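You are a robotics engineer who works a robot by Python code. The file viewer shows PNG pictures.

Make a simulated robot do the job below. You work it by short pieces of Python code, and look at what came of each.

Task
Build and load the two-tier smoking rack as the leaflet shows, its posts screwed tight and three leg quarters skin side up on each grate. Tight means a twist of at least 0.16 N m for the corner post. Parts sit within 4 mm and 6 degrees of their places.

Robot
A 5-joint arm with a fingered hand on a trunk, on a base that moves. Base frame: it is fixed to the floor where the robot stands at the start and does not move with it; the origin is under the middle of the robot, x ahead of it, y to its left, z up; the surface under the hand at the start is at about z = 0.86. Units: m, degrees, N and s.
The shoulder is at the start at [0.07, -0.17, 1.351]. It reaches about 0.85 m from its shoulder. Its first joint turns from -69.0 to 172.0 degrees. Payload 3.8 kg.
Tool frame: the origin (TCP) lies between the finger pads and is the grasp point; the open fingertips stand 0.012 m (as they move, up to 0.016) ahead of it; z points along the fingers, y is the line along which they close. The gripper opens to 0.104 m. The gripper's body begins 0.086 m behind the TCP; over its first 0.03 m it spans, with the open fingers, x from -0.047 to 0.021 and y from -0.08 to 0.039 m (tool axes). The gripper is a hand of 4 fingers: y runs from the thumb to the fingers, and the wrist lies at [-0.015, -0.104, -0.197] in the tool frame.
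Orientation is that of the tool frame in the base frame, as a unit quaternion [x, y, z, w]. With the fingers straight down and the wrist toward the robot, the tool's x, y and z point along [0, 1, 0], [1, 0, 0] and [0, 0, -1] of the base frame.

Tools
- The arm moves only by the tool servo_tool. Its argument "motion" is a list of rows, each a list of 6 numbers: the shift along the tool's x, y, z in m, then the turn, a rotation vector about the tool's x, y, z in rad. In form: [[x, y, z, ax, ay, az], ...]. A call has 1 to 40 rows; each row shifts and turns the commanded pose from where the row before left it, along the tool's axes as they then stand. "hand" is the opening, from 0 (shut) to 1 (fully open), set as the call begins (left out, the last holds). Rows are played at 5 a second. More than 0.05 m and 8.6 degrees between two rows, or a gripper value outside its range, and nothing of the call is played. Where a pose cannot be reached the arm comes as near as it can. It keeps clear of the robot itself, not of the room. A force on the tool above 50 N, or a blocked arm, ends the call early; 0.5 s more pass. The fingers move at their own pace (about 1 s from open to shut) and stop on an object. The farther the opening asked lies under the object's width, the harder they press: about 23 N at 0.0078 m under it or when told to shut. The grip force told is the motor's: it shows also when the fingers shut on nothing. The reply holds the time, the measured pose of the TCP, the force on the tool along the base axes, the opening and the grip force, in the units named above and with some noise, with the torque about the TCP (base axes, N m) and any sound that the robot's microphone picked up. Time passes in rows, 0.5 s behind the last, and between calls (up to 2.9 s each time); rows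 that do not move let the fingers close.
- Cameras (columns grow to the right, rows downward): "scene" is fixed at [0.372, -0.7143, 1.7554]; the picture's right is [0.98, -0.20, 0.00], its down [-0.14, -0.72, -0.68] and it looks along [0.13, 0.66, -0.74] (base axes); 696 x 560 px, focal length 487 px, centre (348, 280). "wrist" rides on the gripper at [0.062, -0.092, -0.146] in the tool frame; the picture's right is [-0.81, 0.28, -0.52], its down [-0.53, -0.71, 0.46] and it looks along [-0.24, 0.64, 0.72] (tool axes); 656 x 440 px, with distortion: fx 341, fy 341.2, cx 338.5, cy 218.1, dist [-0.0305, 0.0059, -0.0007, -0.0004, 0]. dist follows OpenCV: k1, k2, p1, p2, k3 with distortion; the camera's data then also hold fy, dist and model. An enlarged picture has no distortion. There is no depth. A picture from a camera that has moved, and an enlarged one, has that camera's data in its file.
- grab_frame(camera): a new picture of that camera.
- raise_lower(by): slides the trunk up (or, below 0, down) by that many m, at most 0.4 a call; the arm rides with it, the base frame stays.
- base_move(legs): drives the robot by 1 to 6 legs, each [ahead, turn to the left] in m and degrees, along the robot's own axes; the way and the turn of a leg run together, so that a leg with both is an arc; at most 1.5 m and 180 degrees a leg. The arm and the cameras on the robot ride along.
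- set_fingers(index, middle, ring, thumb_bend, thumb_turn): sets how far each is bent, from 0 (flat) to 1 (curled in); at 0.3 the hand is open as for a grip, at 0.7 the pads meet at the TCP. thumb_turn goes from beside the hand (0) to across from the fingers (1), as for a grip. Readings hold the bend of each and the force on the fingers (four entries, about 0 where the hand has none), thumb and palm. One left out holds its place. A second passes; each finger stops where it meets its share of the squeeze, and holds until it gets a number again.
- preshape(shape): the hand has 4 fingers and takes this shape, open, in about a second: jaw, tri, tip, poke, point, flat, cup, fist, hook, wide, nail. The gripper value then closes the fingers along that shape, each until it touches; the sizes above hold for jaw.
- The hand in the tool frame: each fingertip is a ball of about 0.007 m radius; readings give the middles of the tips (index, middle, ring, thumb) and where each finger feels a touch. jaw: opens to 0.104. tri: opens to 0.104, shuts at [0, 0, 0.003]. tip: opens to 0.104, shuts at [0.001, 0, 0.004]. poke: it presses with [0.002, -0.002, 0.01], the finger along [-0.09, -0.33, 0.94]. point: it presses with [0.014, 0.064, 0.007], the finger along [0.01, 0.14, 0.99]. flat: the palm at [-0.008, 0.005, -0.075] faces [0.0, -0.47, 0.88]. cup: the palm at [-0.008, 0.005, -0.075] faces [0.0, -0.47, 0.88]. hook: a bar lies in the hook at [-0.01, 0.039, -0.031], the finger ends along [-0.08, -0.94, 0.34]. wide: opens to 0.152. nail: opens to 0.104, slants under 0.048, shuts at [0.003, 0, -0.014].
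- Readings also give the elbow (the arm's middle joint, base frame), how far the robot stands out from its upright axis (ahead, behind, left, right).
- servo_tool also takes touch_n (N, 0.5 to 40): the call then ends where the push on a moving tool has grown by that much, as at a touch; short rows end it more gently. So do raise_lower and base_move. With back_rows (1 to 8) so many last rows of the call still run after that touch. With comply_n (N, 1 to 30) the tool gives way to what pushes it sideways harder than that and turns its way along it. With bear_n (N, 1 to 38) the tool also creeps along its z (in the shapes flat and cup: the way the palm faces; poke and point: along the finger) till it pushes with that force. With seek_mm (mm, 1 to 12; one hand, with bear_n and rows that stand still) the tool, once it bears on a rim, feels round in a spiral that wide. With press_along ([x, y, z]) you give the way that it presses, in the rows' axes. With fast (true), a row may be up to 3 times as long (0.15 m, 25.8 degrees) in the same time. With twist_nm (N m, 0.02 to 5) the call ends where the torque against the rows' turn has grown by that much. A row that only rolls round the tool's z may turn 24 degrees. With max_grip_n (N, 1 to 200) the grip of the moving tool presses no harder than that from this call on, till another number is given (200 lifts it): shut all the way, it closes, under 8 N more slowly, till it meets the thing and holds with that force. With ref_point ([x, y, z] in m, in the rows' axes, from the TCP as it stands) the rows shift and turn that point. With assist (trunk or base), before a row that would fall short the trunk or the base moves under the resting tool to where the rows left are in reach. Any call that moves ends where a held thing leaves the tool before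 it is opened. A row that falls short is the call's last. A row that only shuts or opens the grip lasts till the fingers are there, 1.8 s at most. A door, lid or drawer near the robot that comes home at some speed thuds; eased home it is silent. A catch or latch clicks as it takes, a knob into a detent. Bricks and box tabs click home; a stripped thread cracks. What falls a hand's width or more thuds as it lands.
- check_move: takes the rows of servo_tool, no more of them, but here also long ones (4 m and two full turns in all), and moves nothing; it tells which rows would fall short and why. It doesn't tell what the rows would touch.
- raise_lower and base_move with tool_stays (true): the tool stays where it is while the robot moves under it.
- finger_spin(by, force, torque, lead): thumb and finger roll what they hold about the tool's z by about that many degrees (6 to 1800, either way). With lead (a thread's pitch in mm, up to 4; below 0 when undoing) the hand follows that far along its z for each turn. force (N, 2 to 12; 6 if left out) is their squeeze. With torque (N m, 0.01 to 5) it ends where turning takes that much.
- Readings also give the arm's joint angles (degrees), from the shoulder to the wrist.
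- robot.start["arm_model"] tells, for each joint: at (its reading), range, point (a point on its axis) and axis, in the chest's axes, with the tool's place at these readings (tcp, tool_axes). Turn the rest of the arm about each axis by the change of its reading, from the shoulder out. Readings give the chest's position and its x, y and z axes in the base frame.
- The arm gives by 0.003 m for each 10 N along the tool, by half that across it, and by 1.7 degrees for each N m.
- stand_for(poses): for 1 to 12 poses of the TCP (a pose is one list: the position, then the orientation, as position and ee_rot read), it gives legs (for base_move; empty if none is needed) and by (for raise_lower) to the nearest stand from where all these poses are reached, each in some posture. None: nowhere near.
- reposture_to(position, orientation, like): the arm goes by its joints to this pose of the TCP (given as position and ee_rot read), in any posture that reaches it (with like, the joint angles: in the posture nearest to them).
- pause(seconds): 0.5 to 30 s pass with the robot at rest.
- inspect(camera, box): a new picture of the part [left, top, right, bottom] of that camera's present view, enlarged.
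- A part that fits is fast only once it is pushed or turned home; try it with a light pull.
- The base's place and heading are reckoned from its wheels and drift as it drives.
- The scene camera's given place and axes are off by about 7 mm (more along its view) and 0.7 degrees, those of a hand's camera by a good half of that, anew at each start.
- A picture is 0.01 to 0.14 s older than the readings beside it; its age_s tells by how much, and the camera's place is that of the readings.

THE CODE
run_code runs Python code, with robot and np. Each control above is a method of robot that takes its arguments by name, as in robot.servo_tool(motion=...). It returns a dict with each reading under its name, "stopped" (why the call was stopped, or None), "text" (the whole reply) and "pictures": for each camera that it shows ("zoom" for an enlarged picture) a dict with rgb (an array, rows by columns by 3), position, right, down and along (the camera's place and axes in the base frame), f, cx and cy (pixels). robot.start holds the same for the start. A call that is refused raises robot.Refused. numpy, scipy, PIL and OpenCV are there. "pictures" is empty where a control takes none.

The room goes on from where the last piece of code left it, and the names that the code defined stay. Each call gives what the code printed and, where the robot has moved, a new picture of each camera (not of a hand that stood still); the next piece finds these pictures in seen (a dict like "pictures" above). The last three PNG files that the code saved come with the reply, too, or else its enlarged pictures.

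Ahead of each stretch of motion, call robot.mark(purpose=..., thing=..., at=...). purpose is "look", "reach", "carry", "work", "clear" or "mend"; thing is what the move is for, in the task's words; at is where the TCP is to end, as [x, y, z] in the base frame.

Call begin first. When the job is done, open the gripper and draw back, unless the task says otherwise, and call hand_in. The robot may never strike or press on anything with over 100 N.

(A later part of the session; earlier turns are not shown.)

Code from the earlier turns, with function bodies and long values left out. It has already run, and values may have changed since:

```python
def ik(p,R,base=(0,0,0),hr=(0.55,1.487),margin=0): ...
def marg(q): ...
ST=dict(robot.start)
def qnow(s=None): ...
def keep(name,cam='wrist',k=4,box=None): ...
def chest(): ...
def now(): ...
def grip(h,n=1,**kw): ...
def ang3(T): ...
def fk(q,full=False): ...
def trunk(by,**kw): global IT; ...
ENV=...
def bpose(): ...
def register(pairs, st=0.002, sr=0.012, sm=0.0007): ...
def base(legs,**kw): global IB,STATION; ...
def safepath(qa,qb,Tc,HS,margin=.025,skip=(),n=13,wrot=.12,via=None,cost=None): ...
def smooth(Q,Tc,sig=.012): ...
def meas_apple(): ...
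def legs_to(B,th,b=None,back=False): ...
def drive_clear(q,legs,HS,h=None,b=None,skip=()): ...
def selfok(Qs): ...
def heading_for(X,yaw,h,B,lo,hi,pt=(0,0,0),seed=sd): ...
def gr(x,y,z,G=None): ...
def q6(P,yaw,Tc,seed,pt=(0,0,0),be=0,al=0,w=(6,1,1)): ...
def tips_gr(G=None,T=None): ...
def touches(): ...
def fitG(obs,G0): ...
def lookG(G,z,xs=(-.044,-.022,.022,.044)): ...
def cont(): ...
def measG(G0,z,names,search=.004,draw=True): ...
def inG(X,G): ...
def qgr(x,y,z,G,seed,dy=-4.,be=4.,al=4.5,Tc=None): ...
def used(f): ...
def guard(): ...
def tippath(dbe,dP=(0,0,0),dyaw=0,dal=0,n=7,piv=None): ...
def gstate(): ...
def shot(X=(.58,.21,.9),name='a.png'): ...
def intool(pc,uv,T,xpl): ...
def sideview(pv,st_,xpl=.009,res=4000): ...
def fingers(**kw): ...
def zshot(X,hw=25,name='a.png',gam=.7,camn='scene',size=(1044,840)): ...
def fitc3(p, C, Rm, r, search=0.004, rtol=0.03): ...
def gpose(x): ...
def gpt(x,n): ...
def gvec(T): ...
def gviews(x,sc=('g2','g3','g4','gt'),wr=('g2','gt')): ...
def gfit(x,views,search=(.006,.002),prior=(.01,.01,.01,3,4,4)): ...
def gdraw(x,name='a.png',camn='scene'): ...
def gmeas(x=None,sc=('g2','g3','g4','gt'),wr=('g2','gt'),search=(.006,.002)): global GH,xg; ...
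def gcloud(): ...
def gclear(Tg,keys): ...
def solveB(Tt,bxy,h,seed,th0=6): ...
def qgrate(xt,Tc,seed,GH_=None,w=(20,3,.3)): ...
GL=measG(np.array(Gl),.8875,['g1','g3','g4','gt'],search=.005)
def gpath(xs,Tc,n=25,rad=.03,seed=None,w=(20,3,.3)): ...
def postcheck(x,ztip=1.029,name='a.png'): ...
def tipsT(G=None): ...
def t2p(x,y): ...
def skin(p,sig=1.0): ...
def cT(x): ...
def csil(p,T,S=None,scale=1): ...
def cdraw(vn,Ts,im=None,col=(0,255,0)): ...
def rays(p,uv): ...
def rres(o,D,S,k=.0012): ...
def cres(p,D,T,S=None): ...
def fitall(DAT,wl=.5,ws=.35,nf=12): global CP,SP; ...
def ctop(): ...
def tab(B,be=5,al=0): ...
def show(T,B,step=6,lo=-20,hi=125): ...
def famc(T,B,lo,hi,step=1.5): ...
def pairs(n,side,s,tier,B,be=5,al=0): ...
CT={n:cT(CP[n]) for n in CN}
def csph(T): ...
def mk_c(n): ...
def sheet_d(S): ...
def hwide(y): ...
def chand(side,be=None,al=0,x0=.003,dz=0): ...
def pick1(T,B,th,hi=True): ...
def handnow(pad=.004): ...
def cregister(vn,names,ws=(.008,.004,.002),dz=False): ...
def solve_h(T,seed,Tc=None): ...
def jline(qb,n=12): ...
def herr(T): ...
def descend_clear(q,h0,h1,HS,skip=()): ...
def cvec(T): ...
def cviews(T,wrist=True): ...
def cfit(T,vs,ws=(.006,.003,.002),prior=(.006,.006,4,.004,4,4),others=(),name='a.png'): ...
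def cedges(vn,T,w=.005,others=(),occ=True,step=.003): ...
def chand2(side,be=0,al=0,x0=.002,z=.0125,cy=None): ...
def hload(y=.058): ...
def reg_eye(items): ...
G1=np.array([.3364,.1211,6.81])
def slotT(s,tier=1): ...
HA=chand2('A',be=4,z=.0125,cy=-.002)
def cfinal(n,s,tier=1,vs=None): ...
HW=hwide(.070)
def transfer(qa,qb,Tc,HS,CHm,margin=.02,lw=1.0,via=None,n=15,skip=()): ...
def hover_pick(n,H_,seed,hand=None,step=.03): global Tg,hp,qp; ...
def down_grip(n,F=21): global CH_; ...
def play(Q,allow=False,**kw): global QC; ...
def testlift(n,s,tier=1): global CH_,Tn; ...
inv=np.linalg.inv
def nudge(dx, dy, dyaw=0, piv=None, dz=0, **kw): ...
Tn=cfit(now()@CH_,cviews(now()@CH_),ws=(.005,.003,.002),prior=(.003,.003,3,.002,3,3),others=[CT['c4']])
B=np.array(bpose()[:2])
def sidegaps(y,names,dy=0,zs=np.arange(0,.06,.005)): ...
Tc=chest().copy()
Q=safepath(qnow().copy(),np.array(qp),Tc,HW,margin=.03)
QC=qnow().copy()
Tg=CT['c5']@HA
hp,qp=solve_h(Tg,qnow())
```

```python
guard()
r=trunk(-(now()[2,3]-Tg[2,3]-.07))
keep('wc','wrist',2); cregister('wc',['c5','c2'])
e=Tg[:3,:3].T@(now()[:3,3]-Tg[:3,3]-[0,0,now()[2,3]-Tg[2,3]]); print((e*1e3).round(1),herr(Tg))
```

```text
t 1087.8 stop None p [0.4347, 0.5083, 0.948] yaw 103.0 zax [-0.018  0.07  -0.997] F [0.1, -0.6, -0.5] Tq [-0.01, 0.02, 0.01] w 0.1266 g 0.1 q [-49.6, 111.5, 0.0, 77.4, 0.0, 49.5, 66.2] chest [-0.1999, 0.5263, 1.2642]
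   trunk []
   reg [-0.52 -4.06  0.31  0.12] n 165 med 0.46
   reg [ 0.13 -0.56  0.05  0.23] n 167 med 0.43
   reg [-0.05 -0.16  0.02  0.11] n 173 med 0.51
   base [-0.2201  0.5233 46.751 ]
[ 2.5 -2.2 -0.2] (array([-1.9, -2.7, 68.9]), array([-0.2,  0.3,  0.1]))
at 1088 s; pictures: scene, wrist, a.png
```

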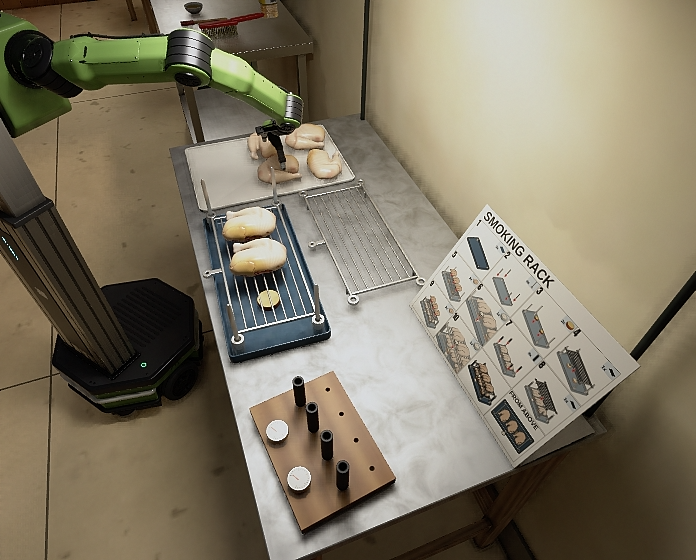

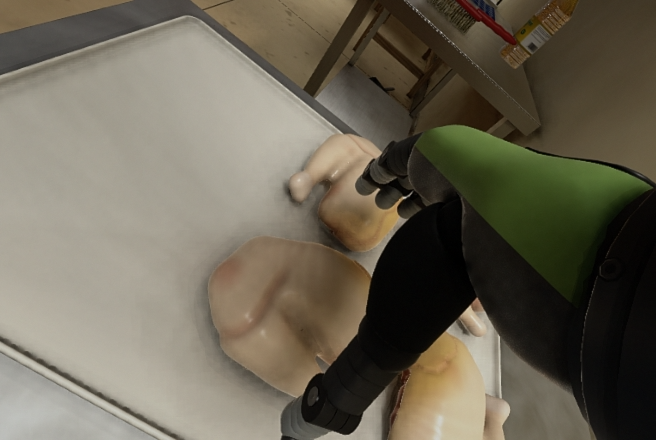

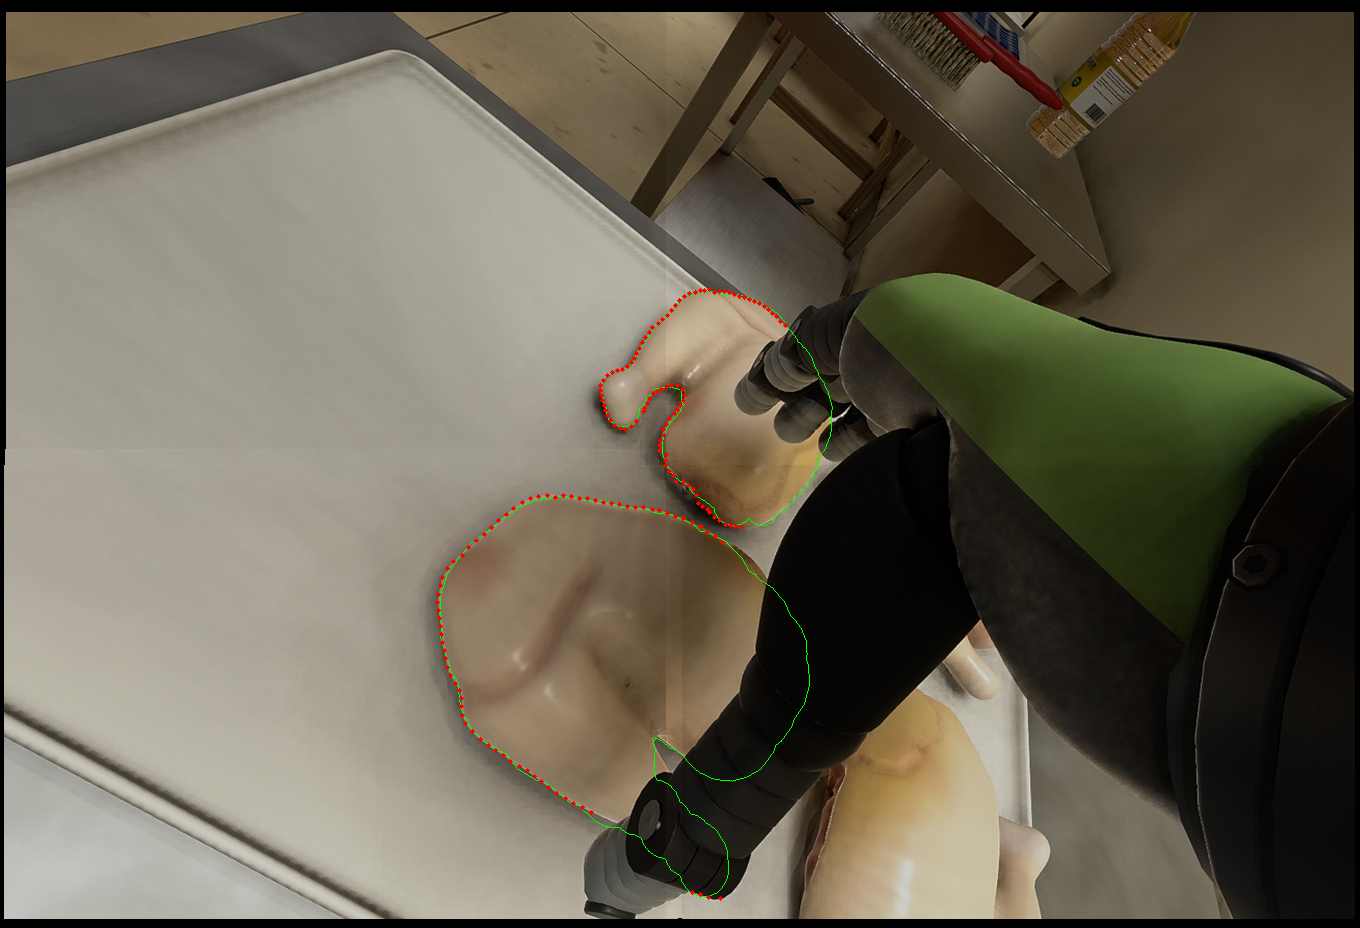

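```python
guard()
down_grip('c5')
m_=testlift('c5','R')
```

```text
t 1088.8 stop None p [0.433, 0.5076, 0.9145] yaw 103.0 zax [-0.016  0.071 -0.997] F [0.9, -0.2, 0.8] Tq [0.0, -0.02, 0.0] w 0.1266 g 0.0 q [-49.7, 111.5, 0.0, 77.4, 0.0, 49.4, 66.1] chest [-0.201, 0.525, 1.23]
   trunk []
t 1091.5 stop None p [0.4333, 0.5064, 0.88] yaw 102.8 zax [-0.016  0.073 -0.997] F [0.8, 0.4, -0.4] Tq [0.0, -0.04, 0.0] w 0.1266 g 0.1 q [-49.8, 111.4, 0.0, 77.6, 0.0, 49.1, 66.1] chest [-0.2004, 0.5252, 1.1976]
   trunk []
   (array([-3.2, -4.2, -0.1]), array([-0.3,  0.1,  0.1])) None
t 1093.0 stop None p [0.4332, 0.5093, 0.8824] yaw 103.0 zax [-0.016  0.071 -0.997] F [-1.2, 1.3, 4.8] Tq [-0.07, 0.01, 0.04] w 0.0994 g 20.8 q [-49.7, 111.5, 0.0, 77.5, 0.0, 49.3, 66.2] chest [-0.2007, 0.5251, 1.1976]
    [16.9, 6.7, 0.6, 0.1, 23.0, 0.0] [[0.0069, 0.0593, 0.002], [-0.0107, 0.0585, 0.0044], [-0.0271, 0.0597, -0.0015], [-0.0004, -0.0543, 0.003]] ['mean force: [-0.28, 0.77, 1.88]', 'touch: [[0.0063, 0.0494, -0.0119], [-0.0123, 0.054, 0.002], [-0.0263, 0.0548, 0.001], [0.0009, -0.0478, -0.0074]]']
   ff [16.9, 6.7, 0.6, 0.1, 23.0, 0.0] bend [0.29, 0.31, 0.3, 0.32, 0.97] cont [[-0.6, -9.9, -13.9], [-1.6, -4.5, -2.4], [0.8, -4.9, 2.5], [1.3, 6.5, -10.4]] F [-0.28, 0.77, 1.88] Tq [-0.07, 0.01, 0.04] ang [104.5   4.2   0.1]
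   tips [[19.3, -58.3, 20.2], [1.7, -57.6, 17.7], [-14.7, -58.3, 23.6], [12.5, 54.9, 10.9]]
t 1094.3 stop None p [0.4331, 0.5061, 0.8898] yaw 102.9 zax [-0.02   0.07  -0.997] F [-0.2, -0.2, -3.5] Tq [-0.05, 0.05, -0.01] w 0.0988 g 20.6 q [-49.8, 111.4, 0.0, 77.4, 0.0, 49.4, 66.1] chest [-0.199, 0.525, 1.2077]
   trunk ['touch: [[0.0049, 0.0479, -0.0114], [-0.0115, 0.0527, 0.0025], [-0.0269, 0.0537, 0.0027], [0.001, -0.0469, -0.0064]]']
None
   ff [17.5, 6.1, 1.2, 0.1, 23.5, 0.0] bend [0.29, 0.32, 0.31, 0.32, 0.97] cont [[-0.8, -11.3, -14.4], [0.6, -3.4, -1.8], [0.1, -4.1, 1.2], [-0.4, 8.4, -9.6]] F [-0.28, 0.77, 1.88] Tq [-0.05, 0.05, -0.01] ang [104.5   4.2   0.1]
1094.8 [ 0.2  -1.   -3.5  -0.03  0.04  0.  ] [0. 0. 0. 0. 0. 0.] ['mean force: [0.01, -0.06, -4.38]', 'touch: [[0.0044, 0.0481, -0.011], [-0.0121, 0.053, 0.0021], [-0.0274, 0.0532, 0.0018], [0.0008, -0.0476, -0.0067]]']
   ff [17.6, 5.7, 1.2, 0.0, 24.5, 0.1] bend [0.29, 0.32, 0.31, 0.34, 0.97] cont [[-1.3, -11.1, -14.0], [0.0, -3.1, -2.2], [-0.6, -5.2, 1.8], [1.1, 6.5, -9.7]] F [0.01, -0.06, -4.38] Tq [-0.03, 0.04, 0.0] ang [104.4   4.2   0.2]
   chicken [   0.4271    0.519  -164.0334    0.8724   -0.2042    0.0916] moved [ 2.3 -7.1  1.3 -0.7 -0.1  0.1] n [85, 55] med 0.43
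at 1095 s; pictures: scene, wrist, a.png
```

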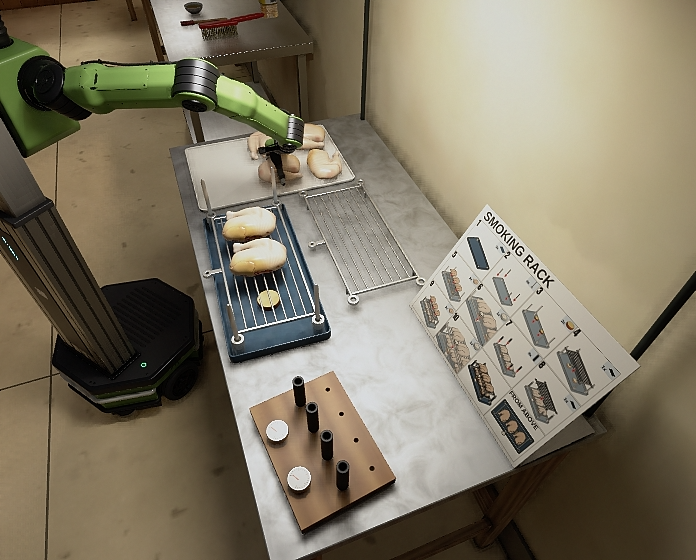

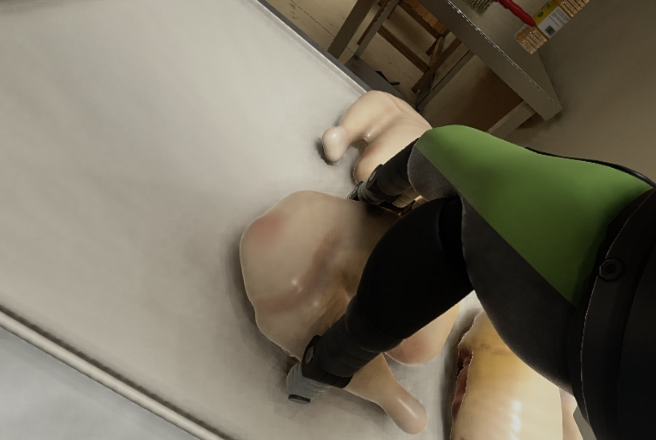

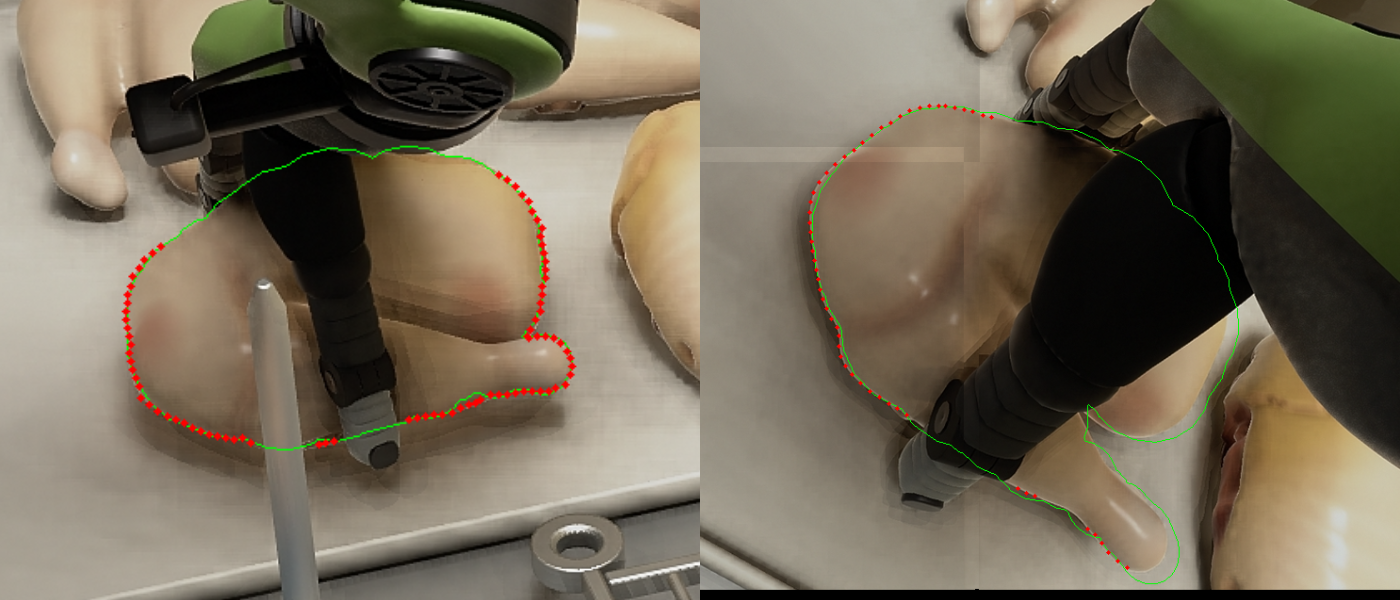

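```python
guard()
CH_=inv(now())@Tn; ENV.pop('c5',None); HL=hload(.055)
B=np.array(bpose()[:2]); Tp=slotT('R')@inv(CH_); print(Tp[:3,3],ang3(Tp))
for th in (7,8,9,10,11,12,14):
    try: h,q=pick1(Tp,B,th); print(th,round(h,3),np.round(q),round(marg(q)),drive_clear(q,[[0,(th-bpose()[2])/1.019]],HL,h=1.485)[0])
    except Exception as e: print(th,e)
hb,qb=pick1(Tp,B,11)
Tc=chest().copy(); Tc[2,3]=1.485
Q=transfer(qnow().copy(),np.array(qb),Tc,HL,CH_,margin=.03)
```

```text
[ 0.3647 -0.0063  0.9359] (np.float64(-84.72720422810089), np.float64(4.277991578223826), np.float64(0.007172487243941107))
7 list index out of range
8 list index out of range
9 list index out of range
10 1.244 [ 31.  47.  72. -97.  72.] 18 (0.1434, 'pFR')
11 1.294 [ 27.  46.  67. -91.  75.] 24 (0.1003, 'pFR')
12 1.325 [ 25.  45.  64. -86.  78.] 29 (0.0775, 'pFR')
14 1.369 [ 22.  45.  57. -79.  81.] 36 (0.0515, 'pNR')
   path clearance (0.0056, 'pFL') margin 16
     [-50. 111.  77.  49.  66.] [   0.427    0.519 -164.033    1.15    -0.204    0.092]
     [-50. 104.  71.  44.  73.] [  0.464   0.455 177.253   1.123  -0.364   0.854]
     [-49.  90.  73.  18.  89.] [  0.482   0.373 140.673   1.056   0.005   0.668]
     [-40.  71.  79. -20.  99.] [ 0.477  0.301 96.641  0.994  0.418 -6.272]
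     [-17.  52.  78. -49.  89.] [ 0.471  0.331 70.736  0.952 -0.466 -7.48 ]
     [  9.  40.  69. -62.  67.] [ 0.512  0.458 70.235  0.972  0.041 -1.725]
     [ 25.  39.  64. -72.  60.] [ 0.554  0.501 66.808  1.046  0.176  0.754]
     [ 27.  46.  67. -91.  75.] [ 0.549  0.431 42.588  1.108 -0.009  0.018]
    max tilt 8.6
at 1095 s; pictures: none, as the robot has not moved
```

```python
qa=qnow().copy(); qb=np.array(qb)
def transfer2(qa,qb,Tc,HS,CHm,zmin,lw=1.,zw=3.,via=None,margin=.03,n=17,skip=()):
    Q=safepath(qa,qb,Tc,HS,margin=margin,n=n,via=via,skip=skip,cost=lambda T,s:np.r_[lw*(T@CHm)[:2,2],zw*max(0,zmin-(T@CHm)[2,3])])
    for q in Q[::7]: x=cvec(Tc@fk(q)@CHm); print('    ',q.round(0),x.round(3))
    print('    max tilt',round(max(np.degrees(np.arccos((Tc@fk(q)@CHm)[2,2])) for q in Q),1)); return Q
for via in ([-45,70,110,-35,80],[-25,70,100,-25,70]):
    Q=transfer2(qa,qb,Tc,HL,CH_,1.03,lw=.5,via=np.array(via))
```

```text
path clearance (0.0644, 'pFL') margin 16
     [-50. 111.  77.  49.  66.] [   0.427    0.519 -164.033    1.15    -0.204    0.092]
     [-50. 102.  92.  19.  77.] [  0.404   0.515 170.837   1.085   0.128   0.925]
     [-48.  86. 109. -16.  84.] [  0.353   0.5   142.3     1.039  -0.069  -0.784]
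     [-41.  66. 122. -52.  85.] [  0.317   0.48  110.974   1.029  -0.003  -2.54 ]
     [-25.  49. 120. -79.  84.] [ 0.331  0.471 82.445  1.028  0.16  -2.309]
     [ -4.  42. 105. -93.  82.] [ 0.397  0.481 62.014  1.038  0.181 -0.818]
     [ 14.  42.  85. -95.  80.] [ 0.483  0.473 49.677  1.07   0.023 -0.163]
     [ 27.  46.  67. -91.  75.] [ 0.549  0.431 42.588  1.108 -0.009  0.018]
    max tilt 2.7
   path clearance (0.0646, 'pFL') margin 16
     [-50. 111.  77.  49.  66.] [   0.427    0.519 -164.033    1.15    -0.204    0.092]
     [-50. 102.  92.  19.  77.] [  0.404   0.515 170.934   1.085   0.129   0.924]
     [-48.  87. 109. -16.  83.] [  0.353   0.5   142.501   1.039  -0.071  -0.777]
     [-41.  66. 122. -52.  85.] [  0.317   0.48  111.235   1.029   0.006  -2.533]
     [-25.  49. 120. -79.  84.] [ 0.33   0.471 82.67   1.028  0.169 -2.32 ]
     [ -4.  42. 105. -93.  82.] [ 0.396  0.481 62.154  1.037  0.178 -0.825]
     [ 14.  42.  85. -95.  80.] [ 0.482  0.473 49.744  1.07   0.022 -0.163]
     [ 27.  46.  67. -91.  75.] [ 0.549  0.431 42.588  1.108 -0.009  0.018]
    max tilt 2.7
at 1095 s; pictures: none, as the robot has not moved
```

```python
guard()
robot.mark(purpose='carry',thing='leg quarter',at=Tp[:3,3].tolist())
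r=trunk(1.485-chest()[2,3]); gstate()
Q=Q+(QC-Q[0])*np.linspace(1,0,len(Q))[:,None]
r=play(Q,step=.02,ang=5,hold=1,free=False); gstate()
print(qnow(),qb,cvec(now()@CH_).round(4))
assert np.abs(qnow()-qb).max()<4 and ST['finger forces'][4]>12
legs=[[0,float((10.5-bpose()[2])/1.019)]]
dc=drive_clear(qnow(),legs,HL); print(dc); assert dc[0][0]>.03
r=base(legs); gstate()
print(cvec(now()@CH_).round(4))
```

```text
t 1098.3 stop None p [0.4328, 0.5065, 1.1681] yaw 102.9 zax [-0.02   0.07  -0.997] F [-0.5, 0.4, -3.2] Tq [-0.07, 0.05, -0.01] w 0.0997 g 21.0 q [-49.8, 111.4, 0.0, 77.6, 0.0, 49.2, 66.1] chest [-0.2001, 0.5243, 1.4848]
   trunk ['touch: [[0.005, 0.0488, -0.0106], [-0.0118, 0.0543, 0.0024], [-0.0264, 0.055, 0.0025], [0.0003, -0.0458, -0.0065]]']
   ff [15.1, 7.1, 2.2, 0.0, 22.8, 0.0] bend [0.3, 0.3, 0.3, 0.32, 0.98] cont [[-1.1, -9.9, -13.2], [-0.8, -5.1, -1.5], [0.4, -3.7, 2.9], [-0.1, 6.4, -9.9]] F [0.01, -0.06, -4.38] Tq [-0.07, 0.05, -0.01] ang [104.5   4.2   0.1]
t 1107.1 stop None p [0.5822, 0.415, 1.1257] yaw -50.4 zax [ 0.046 -0.056 -0.997] F [0.0, -0.1, -3.8] Tq [0.08, -0.07, 0.02] w 0.0998 g 21.1 q [27.2, 45.7, 0.0, 66.8, 0.0, -90.5, 74.9] chest [-0.1998, 0.5241, 1.485]
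   rows 39 now [0.564  0.4345 1.1259] err [-0.3 -0.6 -0.2 -1.4  2.6  4.1] ['touch: [[0.0047, 0.0493, -0.0104], [-0.0114, 0.0543, 0.0016], [-0.0266, 0.0539, 0.0021], [0.0009, -0.046, -0.0044]]']
   ff [14.7, 7.6, 2.0, 0.0, 22.5, 0.0] bend [0.29, 0.3, 0.3, 0.32, 0.97] cont [[-1.5, -10.6, -12.1], [0.5, -4.4, -2.0], [0.2, -4.8, 2.5], [0.3, 5.8, -8.2]] F [0.01, -0.06, -4.38] Tq [0.08, -0.07, 0.02] ang [-48.7   4.2  -0.2]
[ 27.2  45.7  66.8 -90.5  74.9] [ 26.9944  45.7235  67.1372 -90.6959  75.2988] [ 0.5499  0.4307 42.8088  1.1074  0.1561  0.1054]
((0.0966, 'pNR'), array([-0.22 ,  0.522, 10.5  ]))
t 1109.3 stop None p [0.376, -0.0154, 1.1261] yaw -86.1 zax [ 0.002 -0.07  -0.998] F [0.0, 0.5, -4.0] Tq [0.02, -0.02, -0.03] w 0.0997 g 21.3 q [27.4, 45.6, 0.0, 66.7, 0.0, -90.7, 75.2] chest [-0.1996, 0.524, 1.485]
   base [-0.2197  0.521  10.7942] ['touch: [[0.006, 0.0491, -0.0101], [-0.0106, 0.0545, 0.0017], [-0.0272, 0.0549, 0.0016], [0.0015, -0.0459, -0.0049]]']
   ff [15.2, 8.3, 2.3, 0.1, 23.1, 0.1] bend [0.29, 0.3, 0.3, 0.32, 0.97] cont [[-0.2, -10.8, -11.8], [0.0, -4.8, -2.2], [-0.4, -3.8, 2.0], [0.9, 5.9, -8.7]] F [0.01, -0.06, -4.38] Tq [0.02, -0.02, -0.03] ang [-85.1   4.   -0. ]
[ 0.3502 -0.004   6.4823  1.1071  0.0264  0.2906]
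at 1109 s; pictures: scene, wrist
```

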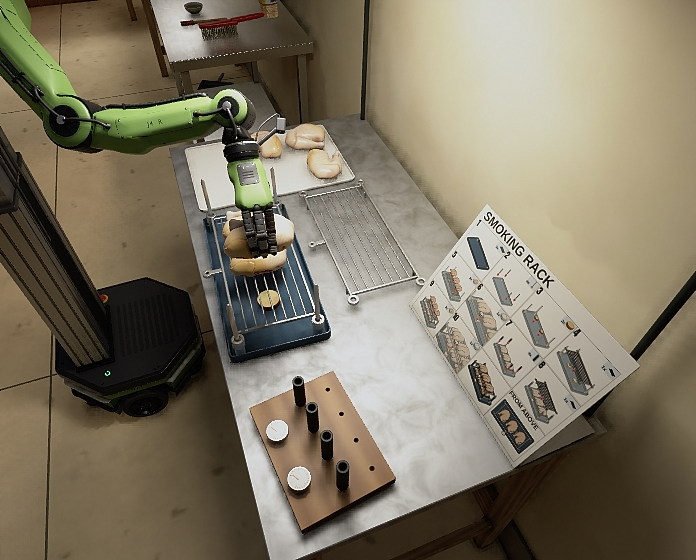

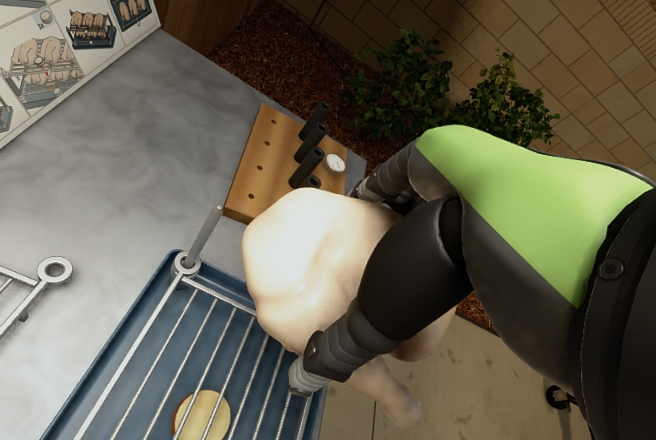

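```python
guard()
prs=reg_eye([('g3',G1,.9165),('g4',GL,.8875)])
register(prs)
Tn=cfit(now()@CH_,cviews(now()@CH_),ws=(.006,.004,.002),prior=(.004,.004,3,.003,3,3),others=[CT['c4'],CT['c1']])
print((cvec(Tn)-cvec(slotT('R'))).round(4))
```

```text
g3 [2.1 2.4 0. ]
   g4 [1.8 1.9 0. ]
   registered [-0.35 -0.2  -0.16] res [array([0.1, 0.4]), array([-0.1, -0.4])] base [-0.22    0.5208 10.6386]
   chicken [ 0.3504 -0.0112  5.926   1.1038 -1.0039 -0.6516] moved [ 2.  -5.5 -0.4 -3.3 -1.  -0.9] n [69, 44] med 0.38
[-0.0007 -0.01   -0.9016  0.1865 -1.0039 -0.6516]
at 1109 s; pictures: t.png, a.png
```

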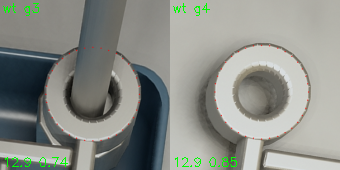

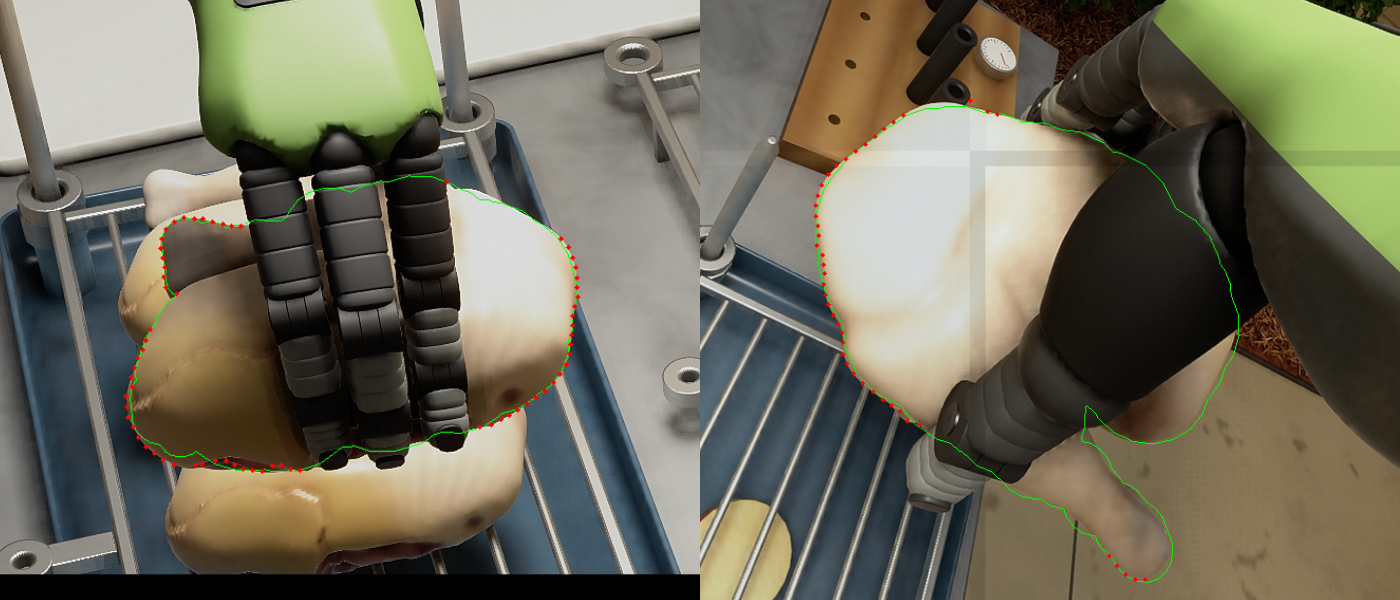

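```python
guard()
CH_=inv(now())@Tn; HL=hload(.053); print(CH_[:3,3])
Tp=slotT('R')@inv(CH_); h_,q_=solve_h(Tp,qnow()); print(h_,q_.round(1),marg(q_),qnow(),QC)
dc=descend_clear(q_,chest()[2,3],h_+.002,HL,('rack1','tray','table')); print(dc); assert dc[0]>.004
r=play(jline(q_,10),step=.02,ang=4,hold=1,free=False); gstate()
d=cvec(now()@CH_)-cvec(slotT('R')); print(d.round(4))
assert abs(d[0])<.006 and abs(d[1])<.004
r=trunk(-(d[3]-.025)); gstate()
prs=reg_eye([('g3',G1,.9165),('g4',GL,.8875)]); register(prs)
Tn=cfit(now()@CH_,cviews(now()@CH_),ws=(.005,.003,.002),prior=(.003,.003,3,.002,3,3),others=[CT['c4'],CT['c1']])
print((cvec(Tn)-cvec(slotT('R'))).round(4))
```

```text
[-0.0116 -0.0023  0.0217]
1.2900833095539825 [ 28.2  45.2  68.3 -93.2  73.5] 21.817225123360416 [ 27.4  45.6  66.7 -90.7  75.2] [ 26.9944  45.7235  67.1372 -90.6959  75.2988]
(0.0108, 'c1')
t 1110.2 stop None p [0.3766, -0.0057, 1.1333] yaw -85.0 zax [-0.016 -0.057 -0.998] F [-0.6, 0.7, -3.9] Tq [0.04, -0.03, -0.02] w 0.0997 g 20.9 q [28.5, 45.1, 0.0, 68.1, 0.0, -93.3, 73.4] chest [-0.1997, 0.5239, 1.4853]
   rows 3 now [0.3646 0.0006 1.1342] err [-1.6  1.5  0.5 -4.8 -0.9 -0.3] ['touch: [[0.005, 0.0493, -0.0106], [-0.011, 0.0551, 0.002], [-0.027, 0.0549, 0.0027], [0.0006, -0.0457, -0.0036]]']
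   ff [15.1, 8.3, 2.3, 0.1, 23.1, 0.0] bend [0.29, 0.3, 0.3, 0.32, 0.97] cont [[-1.2, -10.6, -12.3], [-0.4, -4.2, -1.9], [-0.2, -3.8, 3.1], [0.0, 6.1, -7.4]] F [0.01, -0.06, -4.38] Tq [0.04, -0.03, -0.02] ang [-84.3   3.1  -1. ]
[ 0.0015  0.0018 -0.021   0.1953 -0.0563  0.2742]
t 1112.7 stop None p [0.3768, -0.0041, 0.9637] yaw -85.3 zax [-0.014 -0.057 -0.998] F [-0.5, -0.3, -4.4] Tq [0.01, -0.07, -0.01] w 0.1 g 21.3 q [28.6, 45.2, 0.0, 68.1, 0.0, -93.5, 73.3] chest [-0.1994, 0.5242, 1.3141]
   trunk ['touch: [[0.0056, 0.0496, -0.0113], [-0.0124, 0.0546, 0.0012], [-0.0254, 0.0547, 0.0013], [0.0013, -0.0458, -0.0026]]']
   ff [15.2, 8.5, 2.5, 0.1, 23.0, 0.0] bend [0.29, 0.3, 0.3, 0.32, 0.97] cont [[-0.6, -10.3, -13.0], [-0.9, -4.1, -1.5], [0.3, -3.8, 1.7], [1.4, 5.7, -6.0]] F [0.01, -0.06, -4.38] Tq [0.01, -0.07, -0.01] ang [-84.4   3.1  -1.1]
   g3 [-0.6  0.3  0. ]
   g4 [-0.9 -0.9  0. ]
   registered [ 0.1  -0.43  0.06] res [array([0.2, 0.5]), array([-0.2, -0.5])] base [-0.2199  0.5205 10.7394]
   chicken [ 0.3516  0.0004  7.1237  0.9426 -0.6585  0.5215] moved [-1.3  0.3  0.4 -0.5 -0.7  0.3] n [62, 52] med 0.41
[ 0.0005  0.0017  0.2961  0.0253 -0.6585  0.5215]
at 1113 s; pictures: scene, wrist, t.png, a.png
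```

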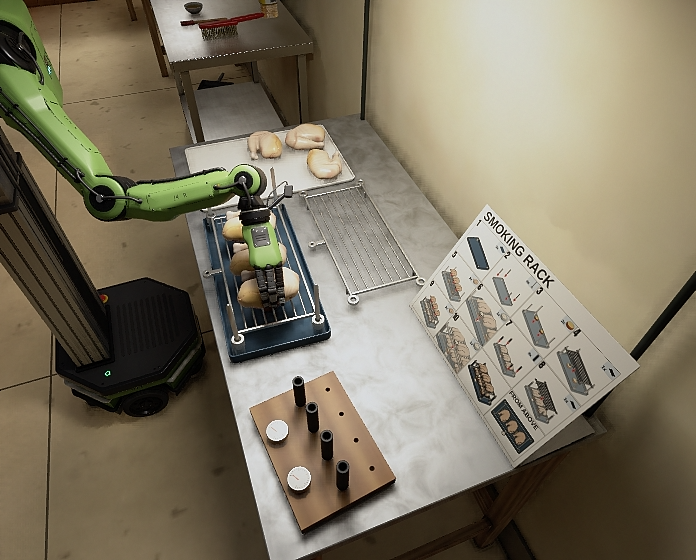

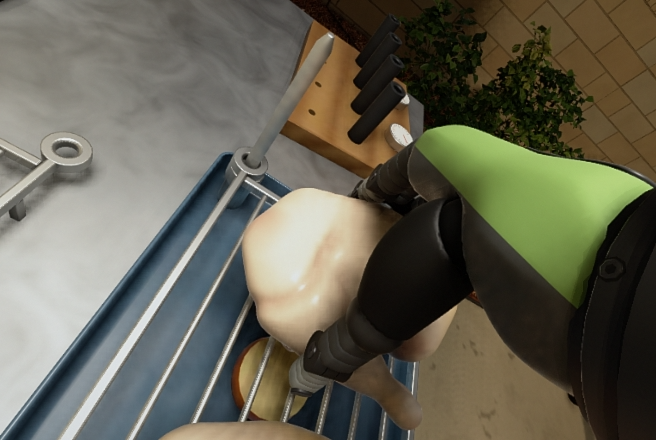

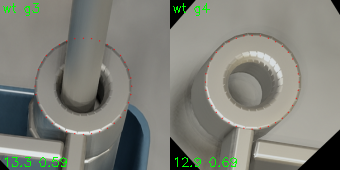

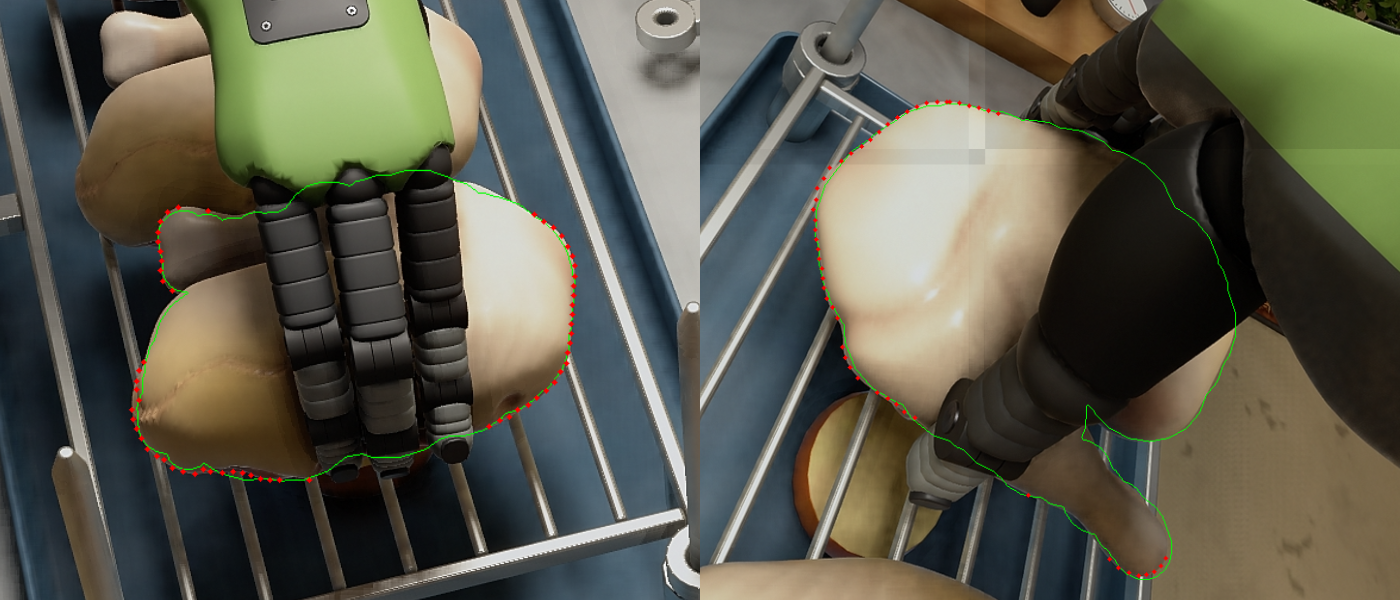

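```python
guard()
CH_=inv(now())@Tn
r=nudge(0.0003,-.0022)
d=cvec(now()@CH_)-cvec(slotT('R')); print(d.round(4))
r=trunk(-(d[3]+.005),touch_n=4); gstate()
QC=qnow().copy()
print((cvec(now()@CH_)-cvec(slotT('R'))).round(4))
Tn=cfit(now()@CH_,cviews(now()@CH_),ws=(.005,.003,.002),prior=(.003,.003,3,.002,3,3),others=[CT['c4'],CT['c1']])
print((cvec(Tn)-cvec(slotT('R'))).round(4))
CT['c5']=Tn; ENV['c5']=mk_c('c5')
for y in(.0615,.064): sidegaps(y,['c1','c5'])
```

```text
t 1113.6 stop None p [0.3774, -0.007, 0.9626] yaw -85.3 zax [-0.014 -0.057 -0.998] F [0.0, -0.4, -3.5] Tq [0.02, -0.06, 0.0] w 0.1 g 20.9 q [28.8, 45.3, 0.0, 67.5, 0.0, -93.0, 73.1] chest [-0.1991, 0.524, 1.314]
   rows 3 now [ 0.3656 -0.0024  0.9643] err [-0.9 -0.1  1.3 -3.6  1.2 -1.7] ['touch: [[0.0051, 0.0492, -0.0112], [-0.0124, 0.0546, 0.0018], [-0.0261, 0.0552, 0.0013], [0.0013, -0.0456, -0.0042]]']
[ 0.0011 -0.0009  0.3378  0.0249 -0.658   0.4819]
t 1116.1 stop the force on the tool changed by as much as was asked; the commanded pose is now the measured one p [0.3795, -0.0067, 0.9379] yaw -85.0 zax [-0.014 -0.053 -0.999] F [-0.1, 0.0, -2.2] Tq [0.06, -0.03, -0.01] w 0.1008 g 20.7 q [29.0, 45.2, 0.0, 67.0, 0.0, -92.8, 73.0] chest [-0.1993, 0.5256, 1.2891]
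   trunk ['touch: [[0.0049, 0.051, -0.0112], [-0.011, 0.056, 0.002], [-0.027, 0.0555, 0.0014], [0.0019, -0.0442, -0.0033]]', 'stopped: the force on the tool changed by as much as was asked; the commanded pose is now the measured one']
   ff [10.5, 8.9, 3.3, 0.0, 21.3, 0.0] bend [0.3, 0.29, 0.3, 0.32, 0.97] cont [[-0.5, -8.2, -13.4], [-0.6, -3.6, -0.6], [0.5, -4.4, 0.3], [1.0, 6.3, -6.9]] F [0.01, -0.06, -4.38] Tq [0.06, -0.03, -0.01] ang [-84.3   3.   -1.2]
[ 0.0013 -0.0008  0.2734 -0.0014 -0.5712  0.6707]
   chicken [ 0.3529 -0.0035  6.7259  0.9157 -0.195   0.3282] moved [ 0.5 -1.5 -0.4 -0.2  0.4 -0.3] n [93, 45] med 0.55
[ 0.0018 -0.0022 -0.1017 -0.0016 -0.195   0.3282]
0.0615 thumb c1 [ 5.   4.7  5.   5.9  7.5  9.6 12.1 15.1 18.4 21.9 25.6 29.5]
0.0615 thumb c5 [ 5.8  7.5  9.1 11.3 13.3 15.6 18.3 21.4 24.8 28.4 32.2 36.2]
0.0615 fing c5 [-1.6 -1.4 -0.4  1.4  3.7  6.6  9.7 12.9 16.4 20.2 24.2 28.3]
0.064 thumb c1 [ 2.5  2.3  2.8  4.   5.9  8.2 11.  14.2 17.7 21.4 25.3 29.3]
0.064 thumb c5 [ 8.  10.  11.7 13.8 16.1 18.5 21.2 24.3 27.6 31.2 34.9 38.9]
0.064 fing c5 [ 0.8  1.2  2.4  4.3  6.7  9.5 12.6 15.8 19.3 23.  26.9 31. ]
at 1116 s; pictures: scene, wrist, a.png
```

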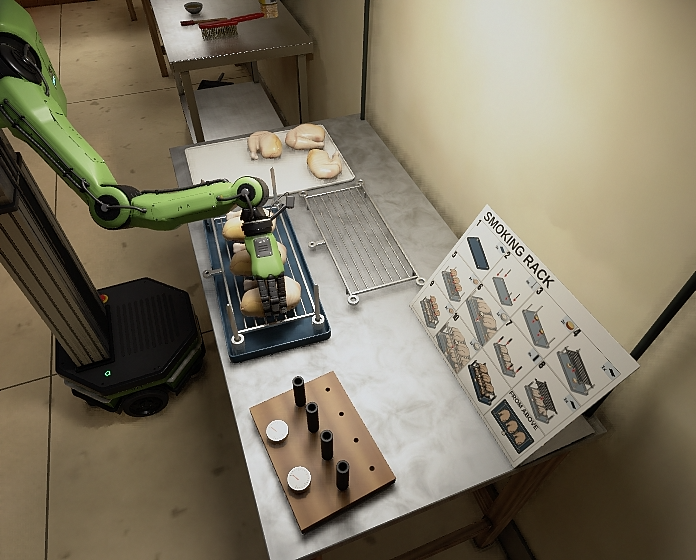

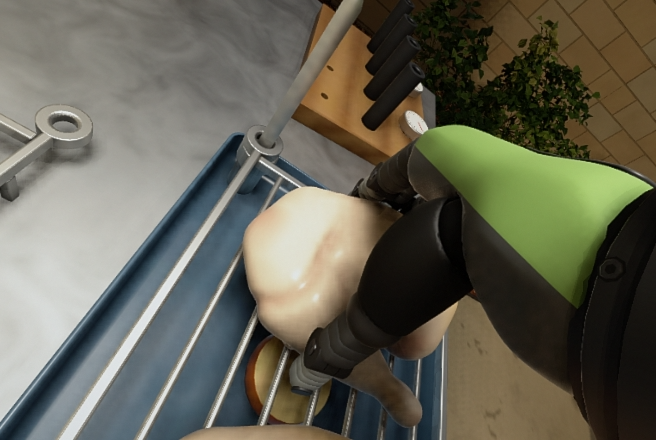

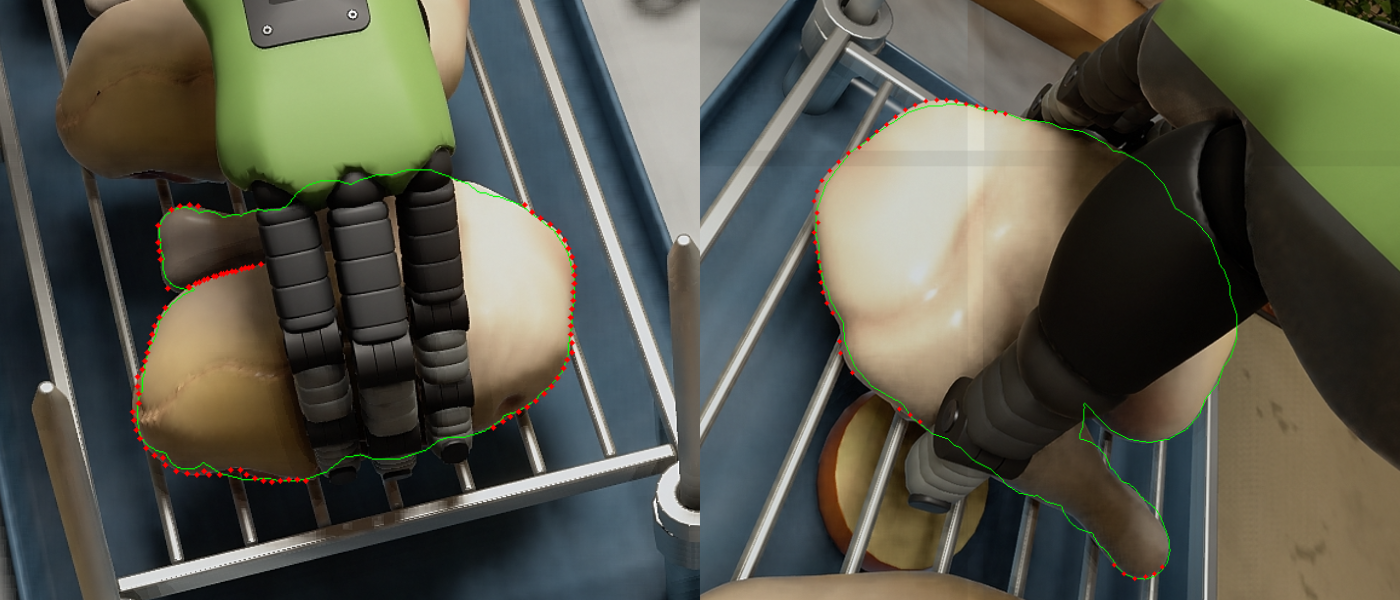

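```python
guard()
robot.mark(purpose='clear',thing='leg quarter',at=(now()[:3,3]+[0,0,.1]).tolist())
r=grip(.735,n=2); gstate()
cfinal('c5','R',1,cviews(CT['c5']))
sidegaps(abs(ST['fingertips'][3][1]),['c1','c5'])
```

```text
t 1118.8 stop None p [0.3804, -0.0061, 0.9372] yaw -85.0 zax [-0.014 -0.053 -0.999] F [0.5, 0.4, 0.2] Tq [0.01, -0.01, 0.01] w 0.1106 g 0.1 q [29.0, 45.1, 0.0, 66.8, 0.0, -92.5, 73.0] chest [-0.1995, 0.5258, 1.2891]
    [0.1, 0.0, 0.1, 0.1, 0.1, 0.0] [[0.0062, 0.0629, -0.001], [-0.0116, 0.0638, 0.0011], [-0.0277, 0.0643, -0.0022], [0.0013, -0.0596, 0.0008]] ['mean force: [0.33, -0.44, -0.15]']
   ff [0.1, 0.0, 0.1, 0.1, 0.1, 0.0] bend [0.29, 0.28, 0.27, 0.36, 0.97] cont None F [0.33, -0.44, -0.15] Tq [0.01, -0.01, 0.01] ang [-84.2   2.9  -1.1]
   chicken [ 0.3522 -0.0024  7.0844  0.9154  0.2095  0.558 ] moved [-0.7  1.1  0.4 -0.3  0.4  0.2] n [94, 48] med 0.57
   error mm [ 1.1 -1.2] deg 0.3
0.0596 thumb c1 [ 7.   6.3  6.3  6.9  8.2 10.  12.2 14.9 18.  21.3 24.9 28.7]
0.0596 thumb c5 [ 3.1  4.6  6.1  8.2 10.  12.2 14.9 18.  21.4 25.1 28.9 32.9]
0.0596 fing c5 [-2.7 -2.9 -2.1 -0.7  1.5  4.2  7.4 10.7 14.1 17.8 21.7 25.8]
at 1119 s; pictures: scene, wrist, c.png
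```

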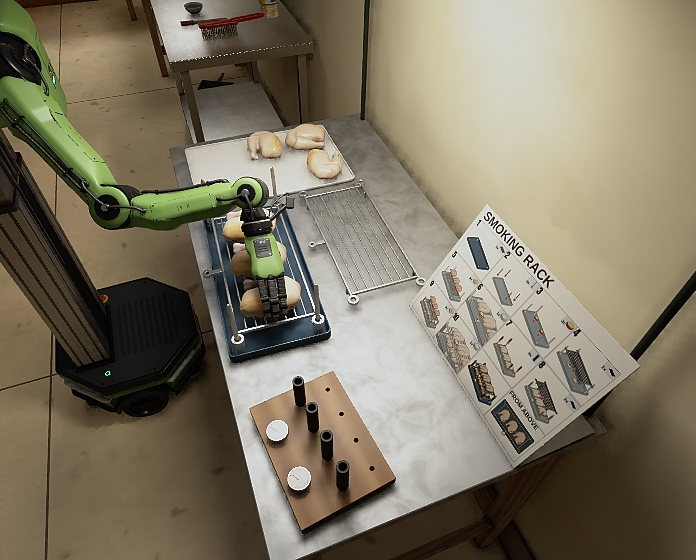

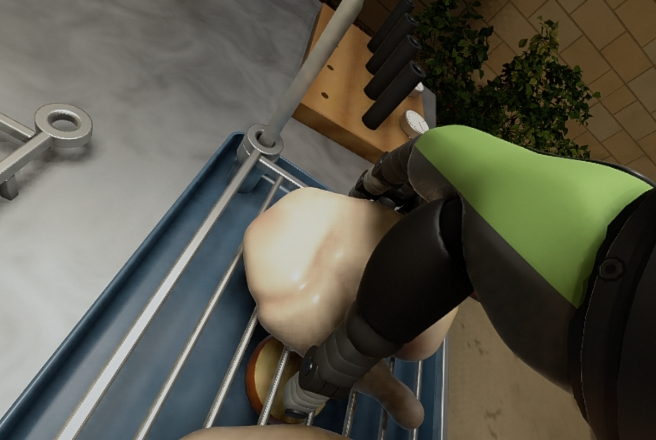

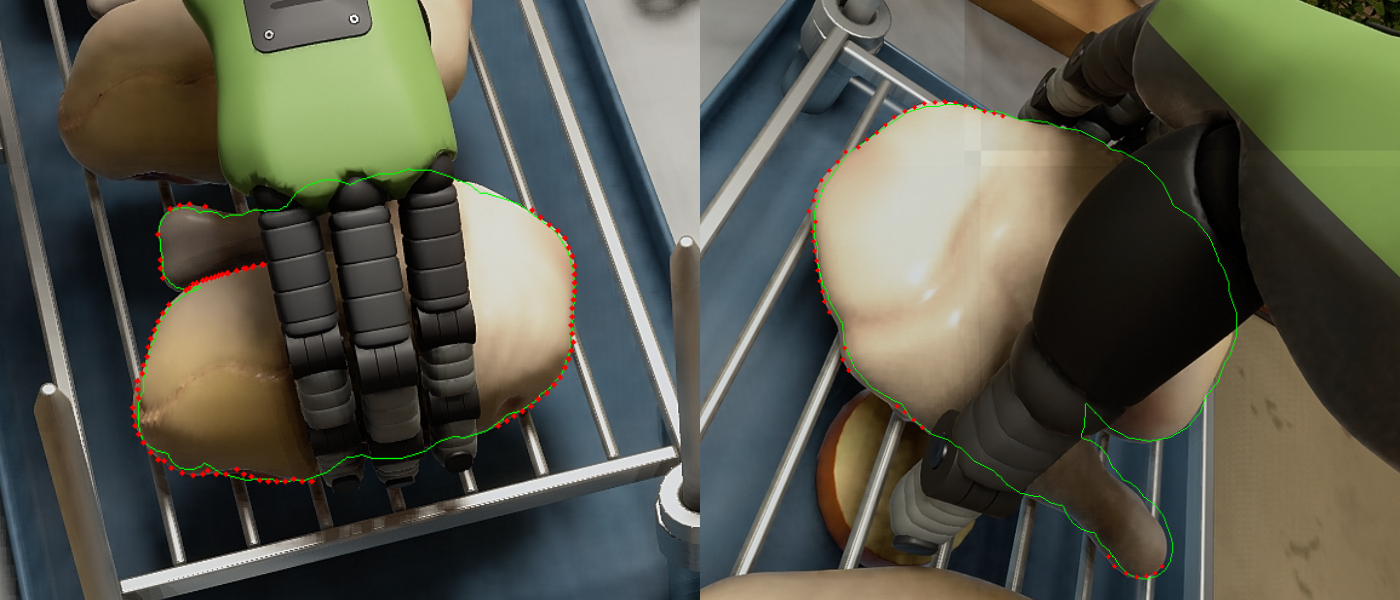

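```python
guard()
r=trunk(.04,touch_n=3); assert not r['stopped']
r=trunk(1.45-chest()[2,3])
for n,s in(('c5','R'),('c1','M'),('c4','L')): cfinal(n,s)
```

```text
t 1121.8 stop None p [0.3785, -0.0072, 0.9778] yaw -85.2 zax [-0.014 -0.055 -0.998] F [-0.5, 0.7, 0.1] Tq [0.0, 0.04, 0.0] w 0.1119 g 0.1 q [29.3, 45.3, 0.0, 66.9, 0.0, -92.7, 72.8] chest [-0.2002, 0.5251, 1.3254]
   trunk []
t 1123.9 stop None p [0.3783, -0.0081, 1.0996] yaw -85.2 zax [-0.016 -0.053 -0.998] F [-0.9, -0.2, -0.2] Tq [0.0, -0.02, 0.02] w 0.1119 g 0.1 q [29.1, 45.1, 0.0, 66.8, 0.0, -92.5, 73.0] chest [-0.2004, 0.5256, 1.4527]
   trunk []
   chicken [ 0.3521 -0.0021  6.7891  0.9154 -0.3537  1.0193] moved [-0.1  0.3 -0.3  0.  -0.6  0.5] n [148] med 0.54
   error mm [ 1.  -0.8] deg -0.0
   chicken [ 0.3345  0.1225  6.9871  0.9164 -0.6579  2.0217] moved [-0.  -0.6 -0.   0.  -0.1 -0.3] n [74] med 0.38
   error mm [-1.9  0.9] deg 0.2
   chicken [ 0.321   0.2432  5.8891  0.9173 -0.3984  1.6457] moved [ 0.1 -0.4 -0.1 -0.  -0.1  0.8] n [50] med 0.42
   error mm [-0.7 -1.2] deg -0.9
at 1124 s; pictures: scene, wrist, c.png
```

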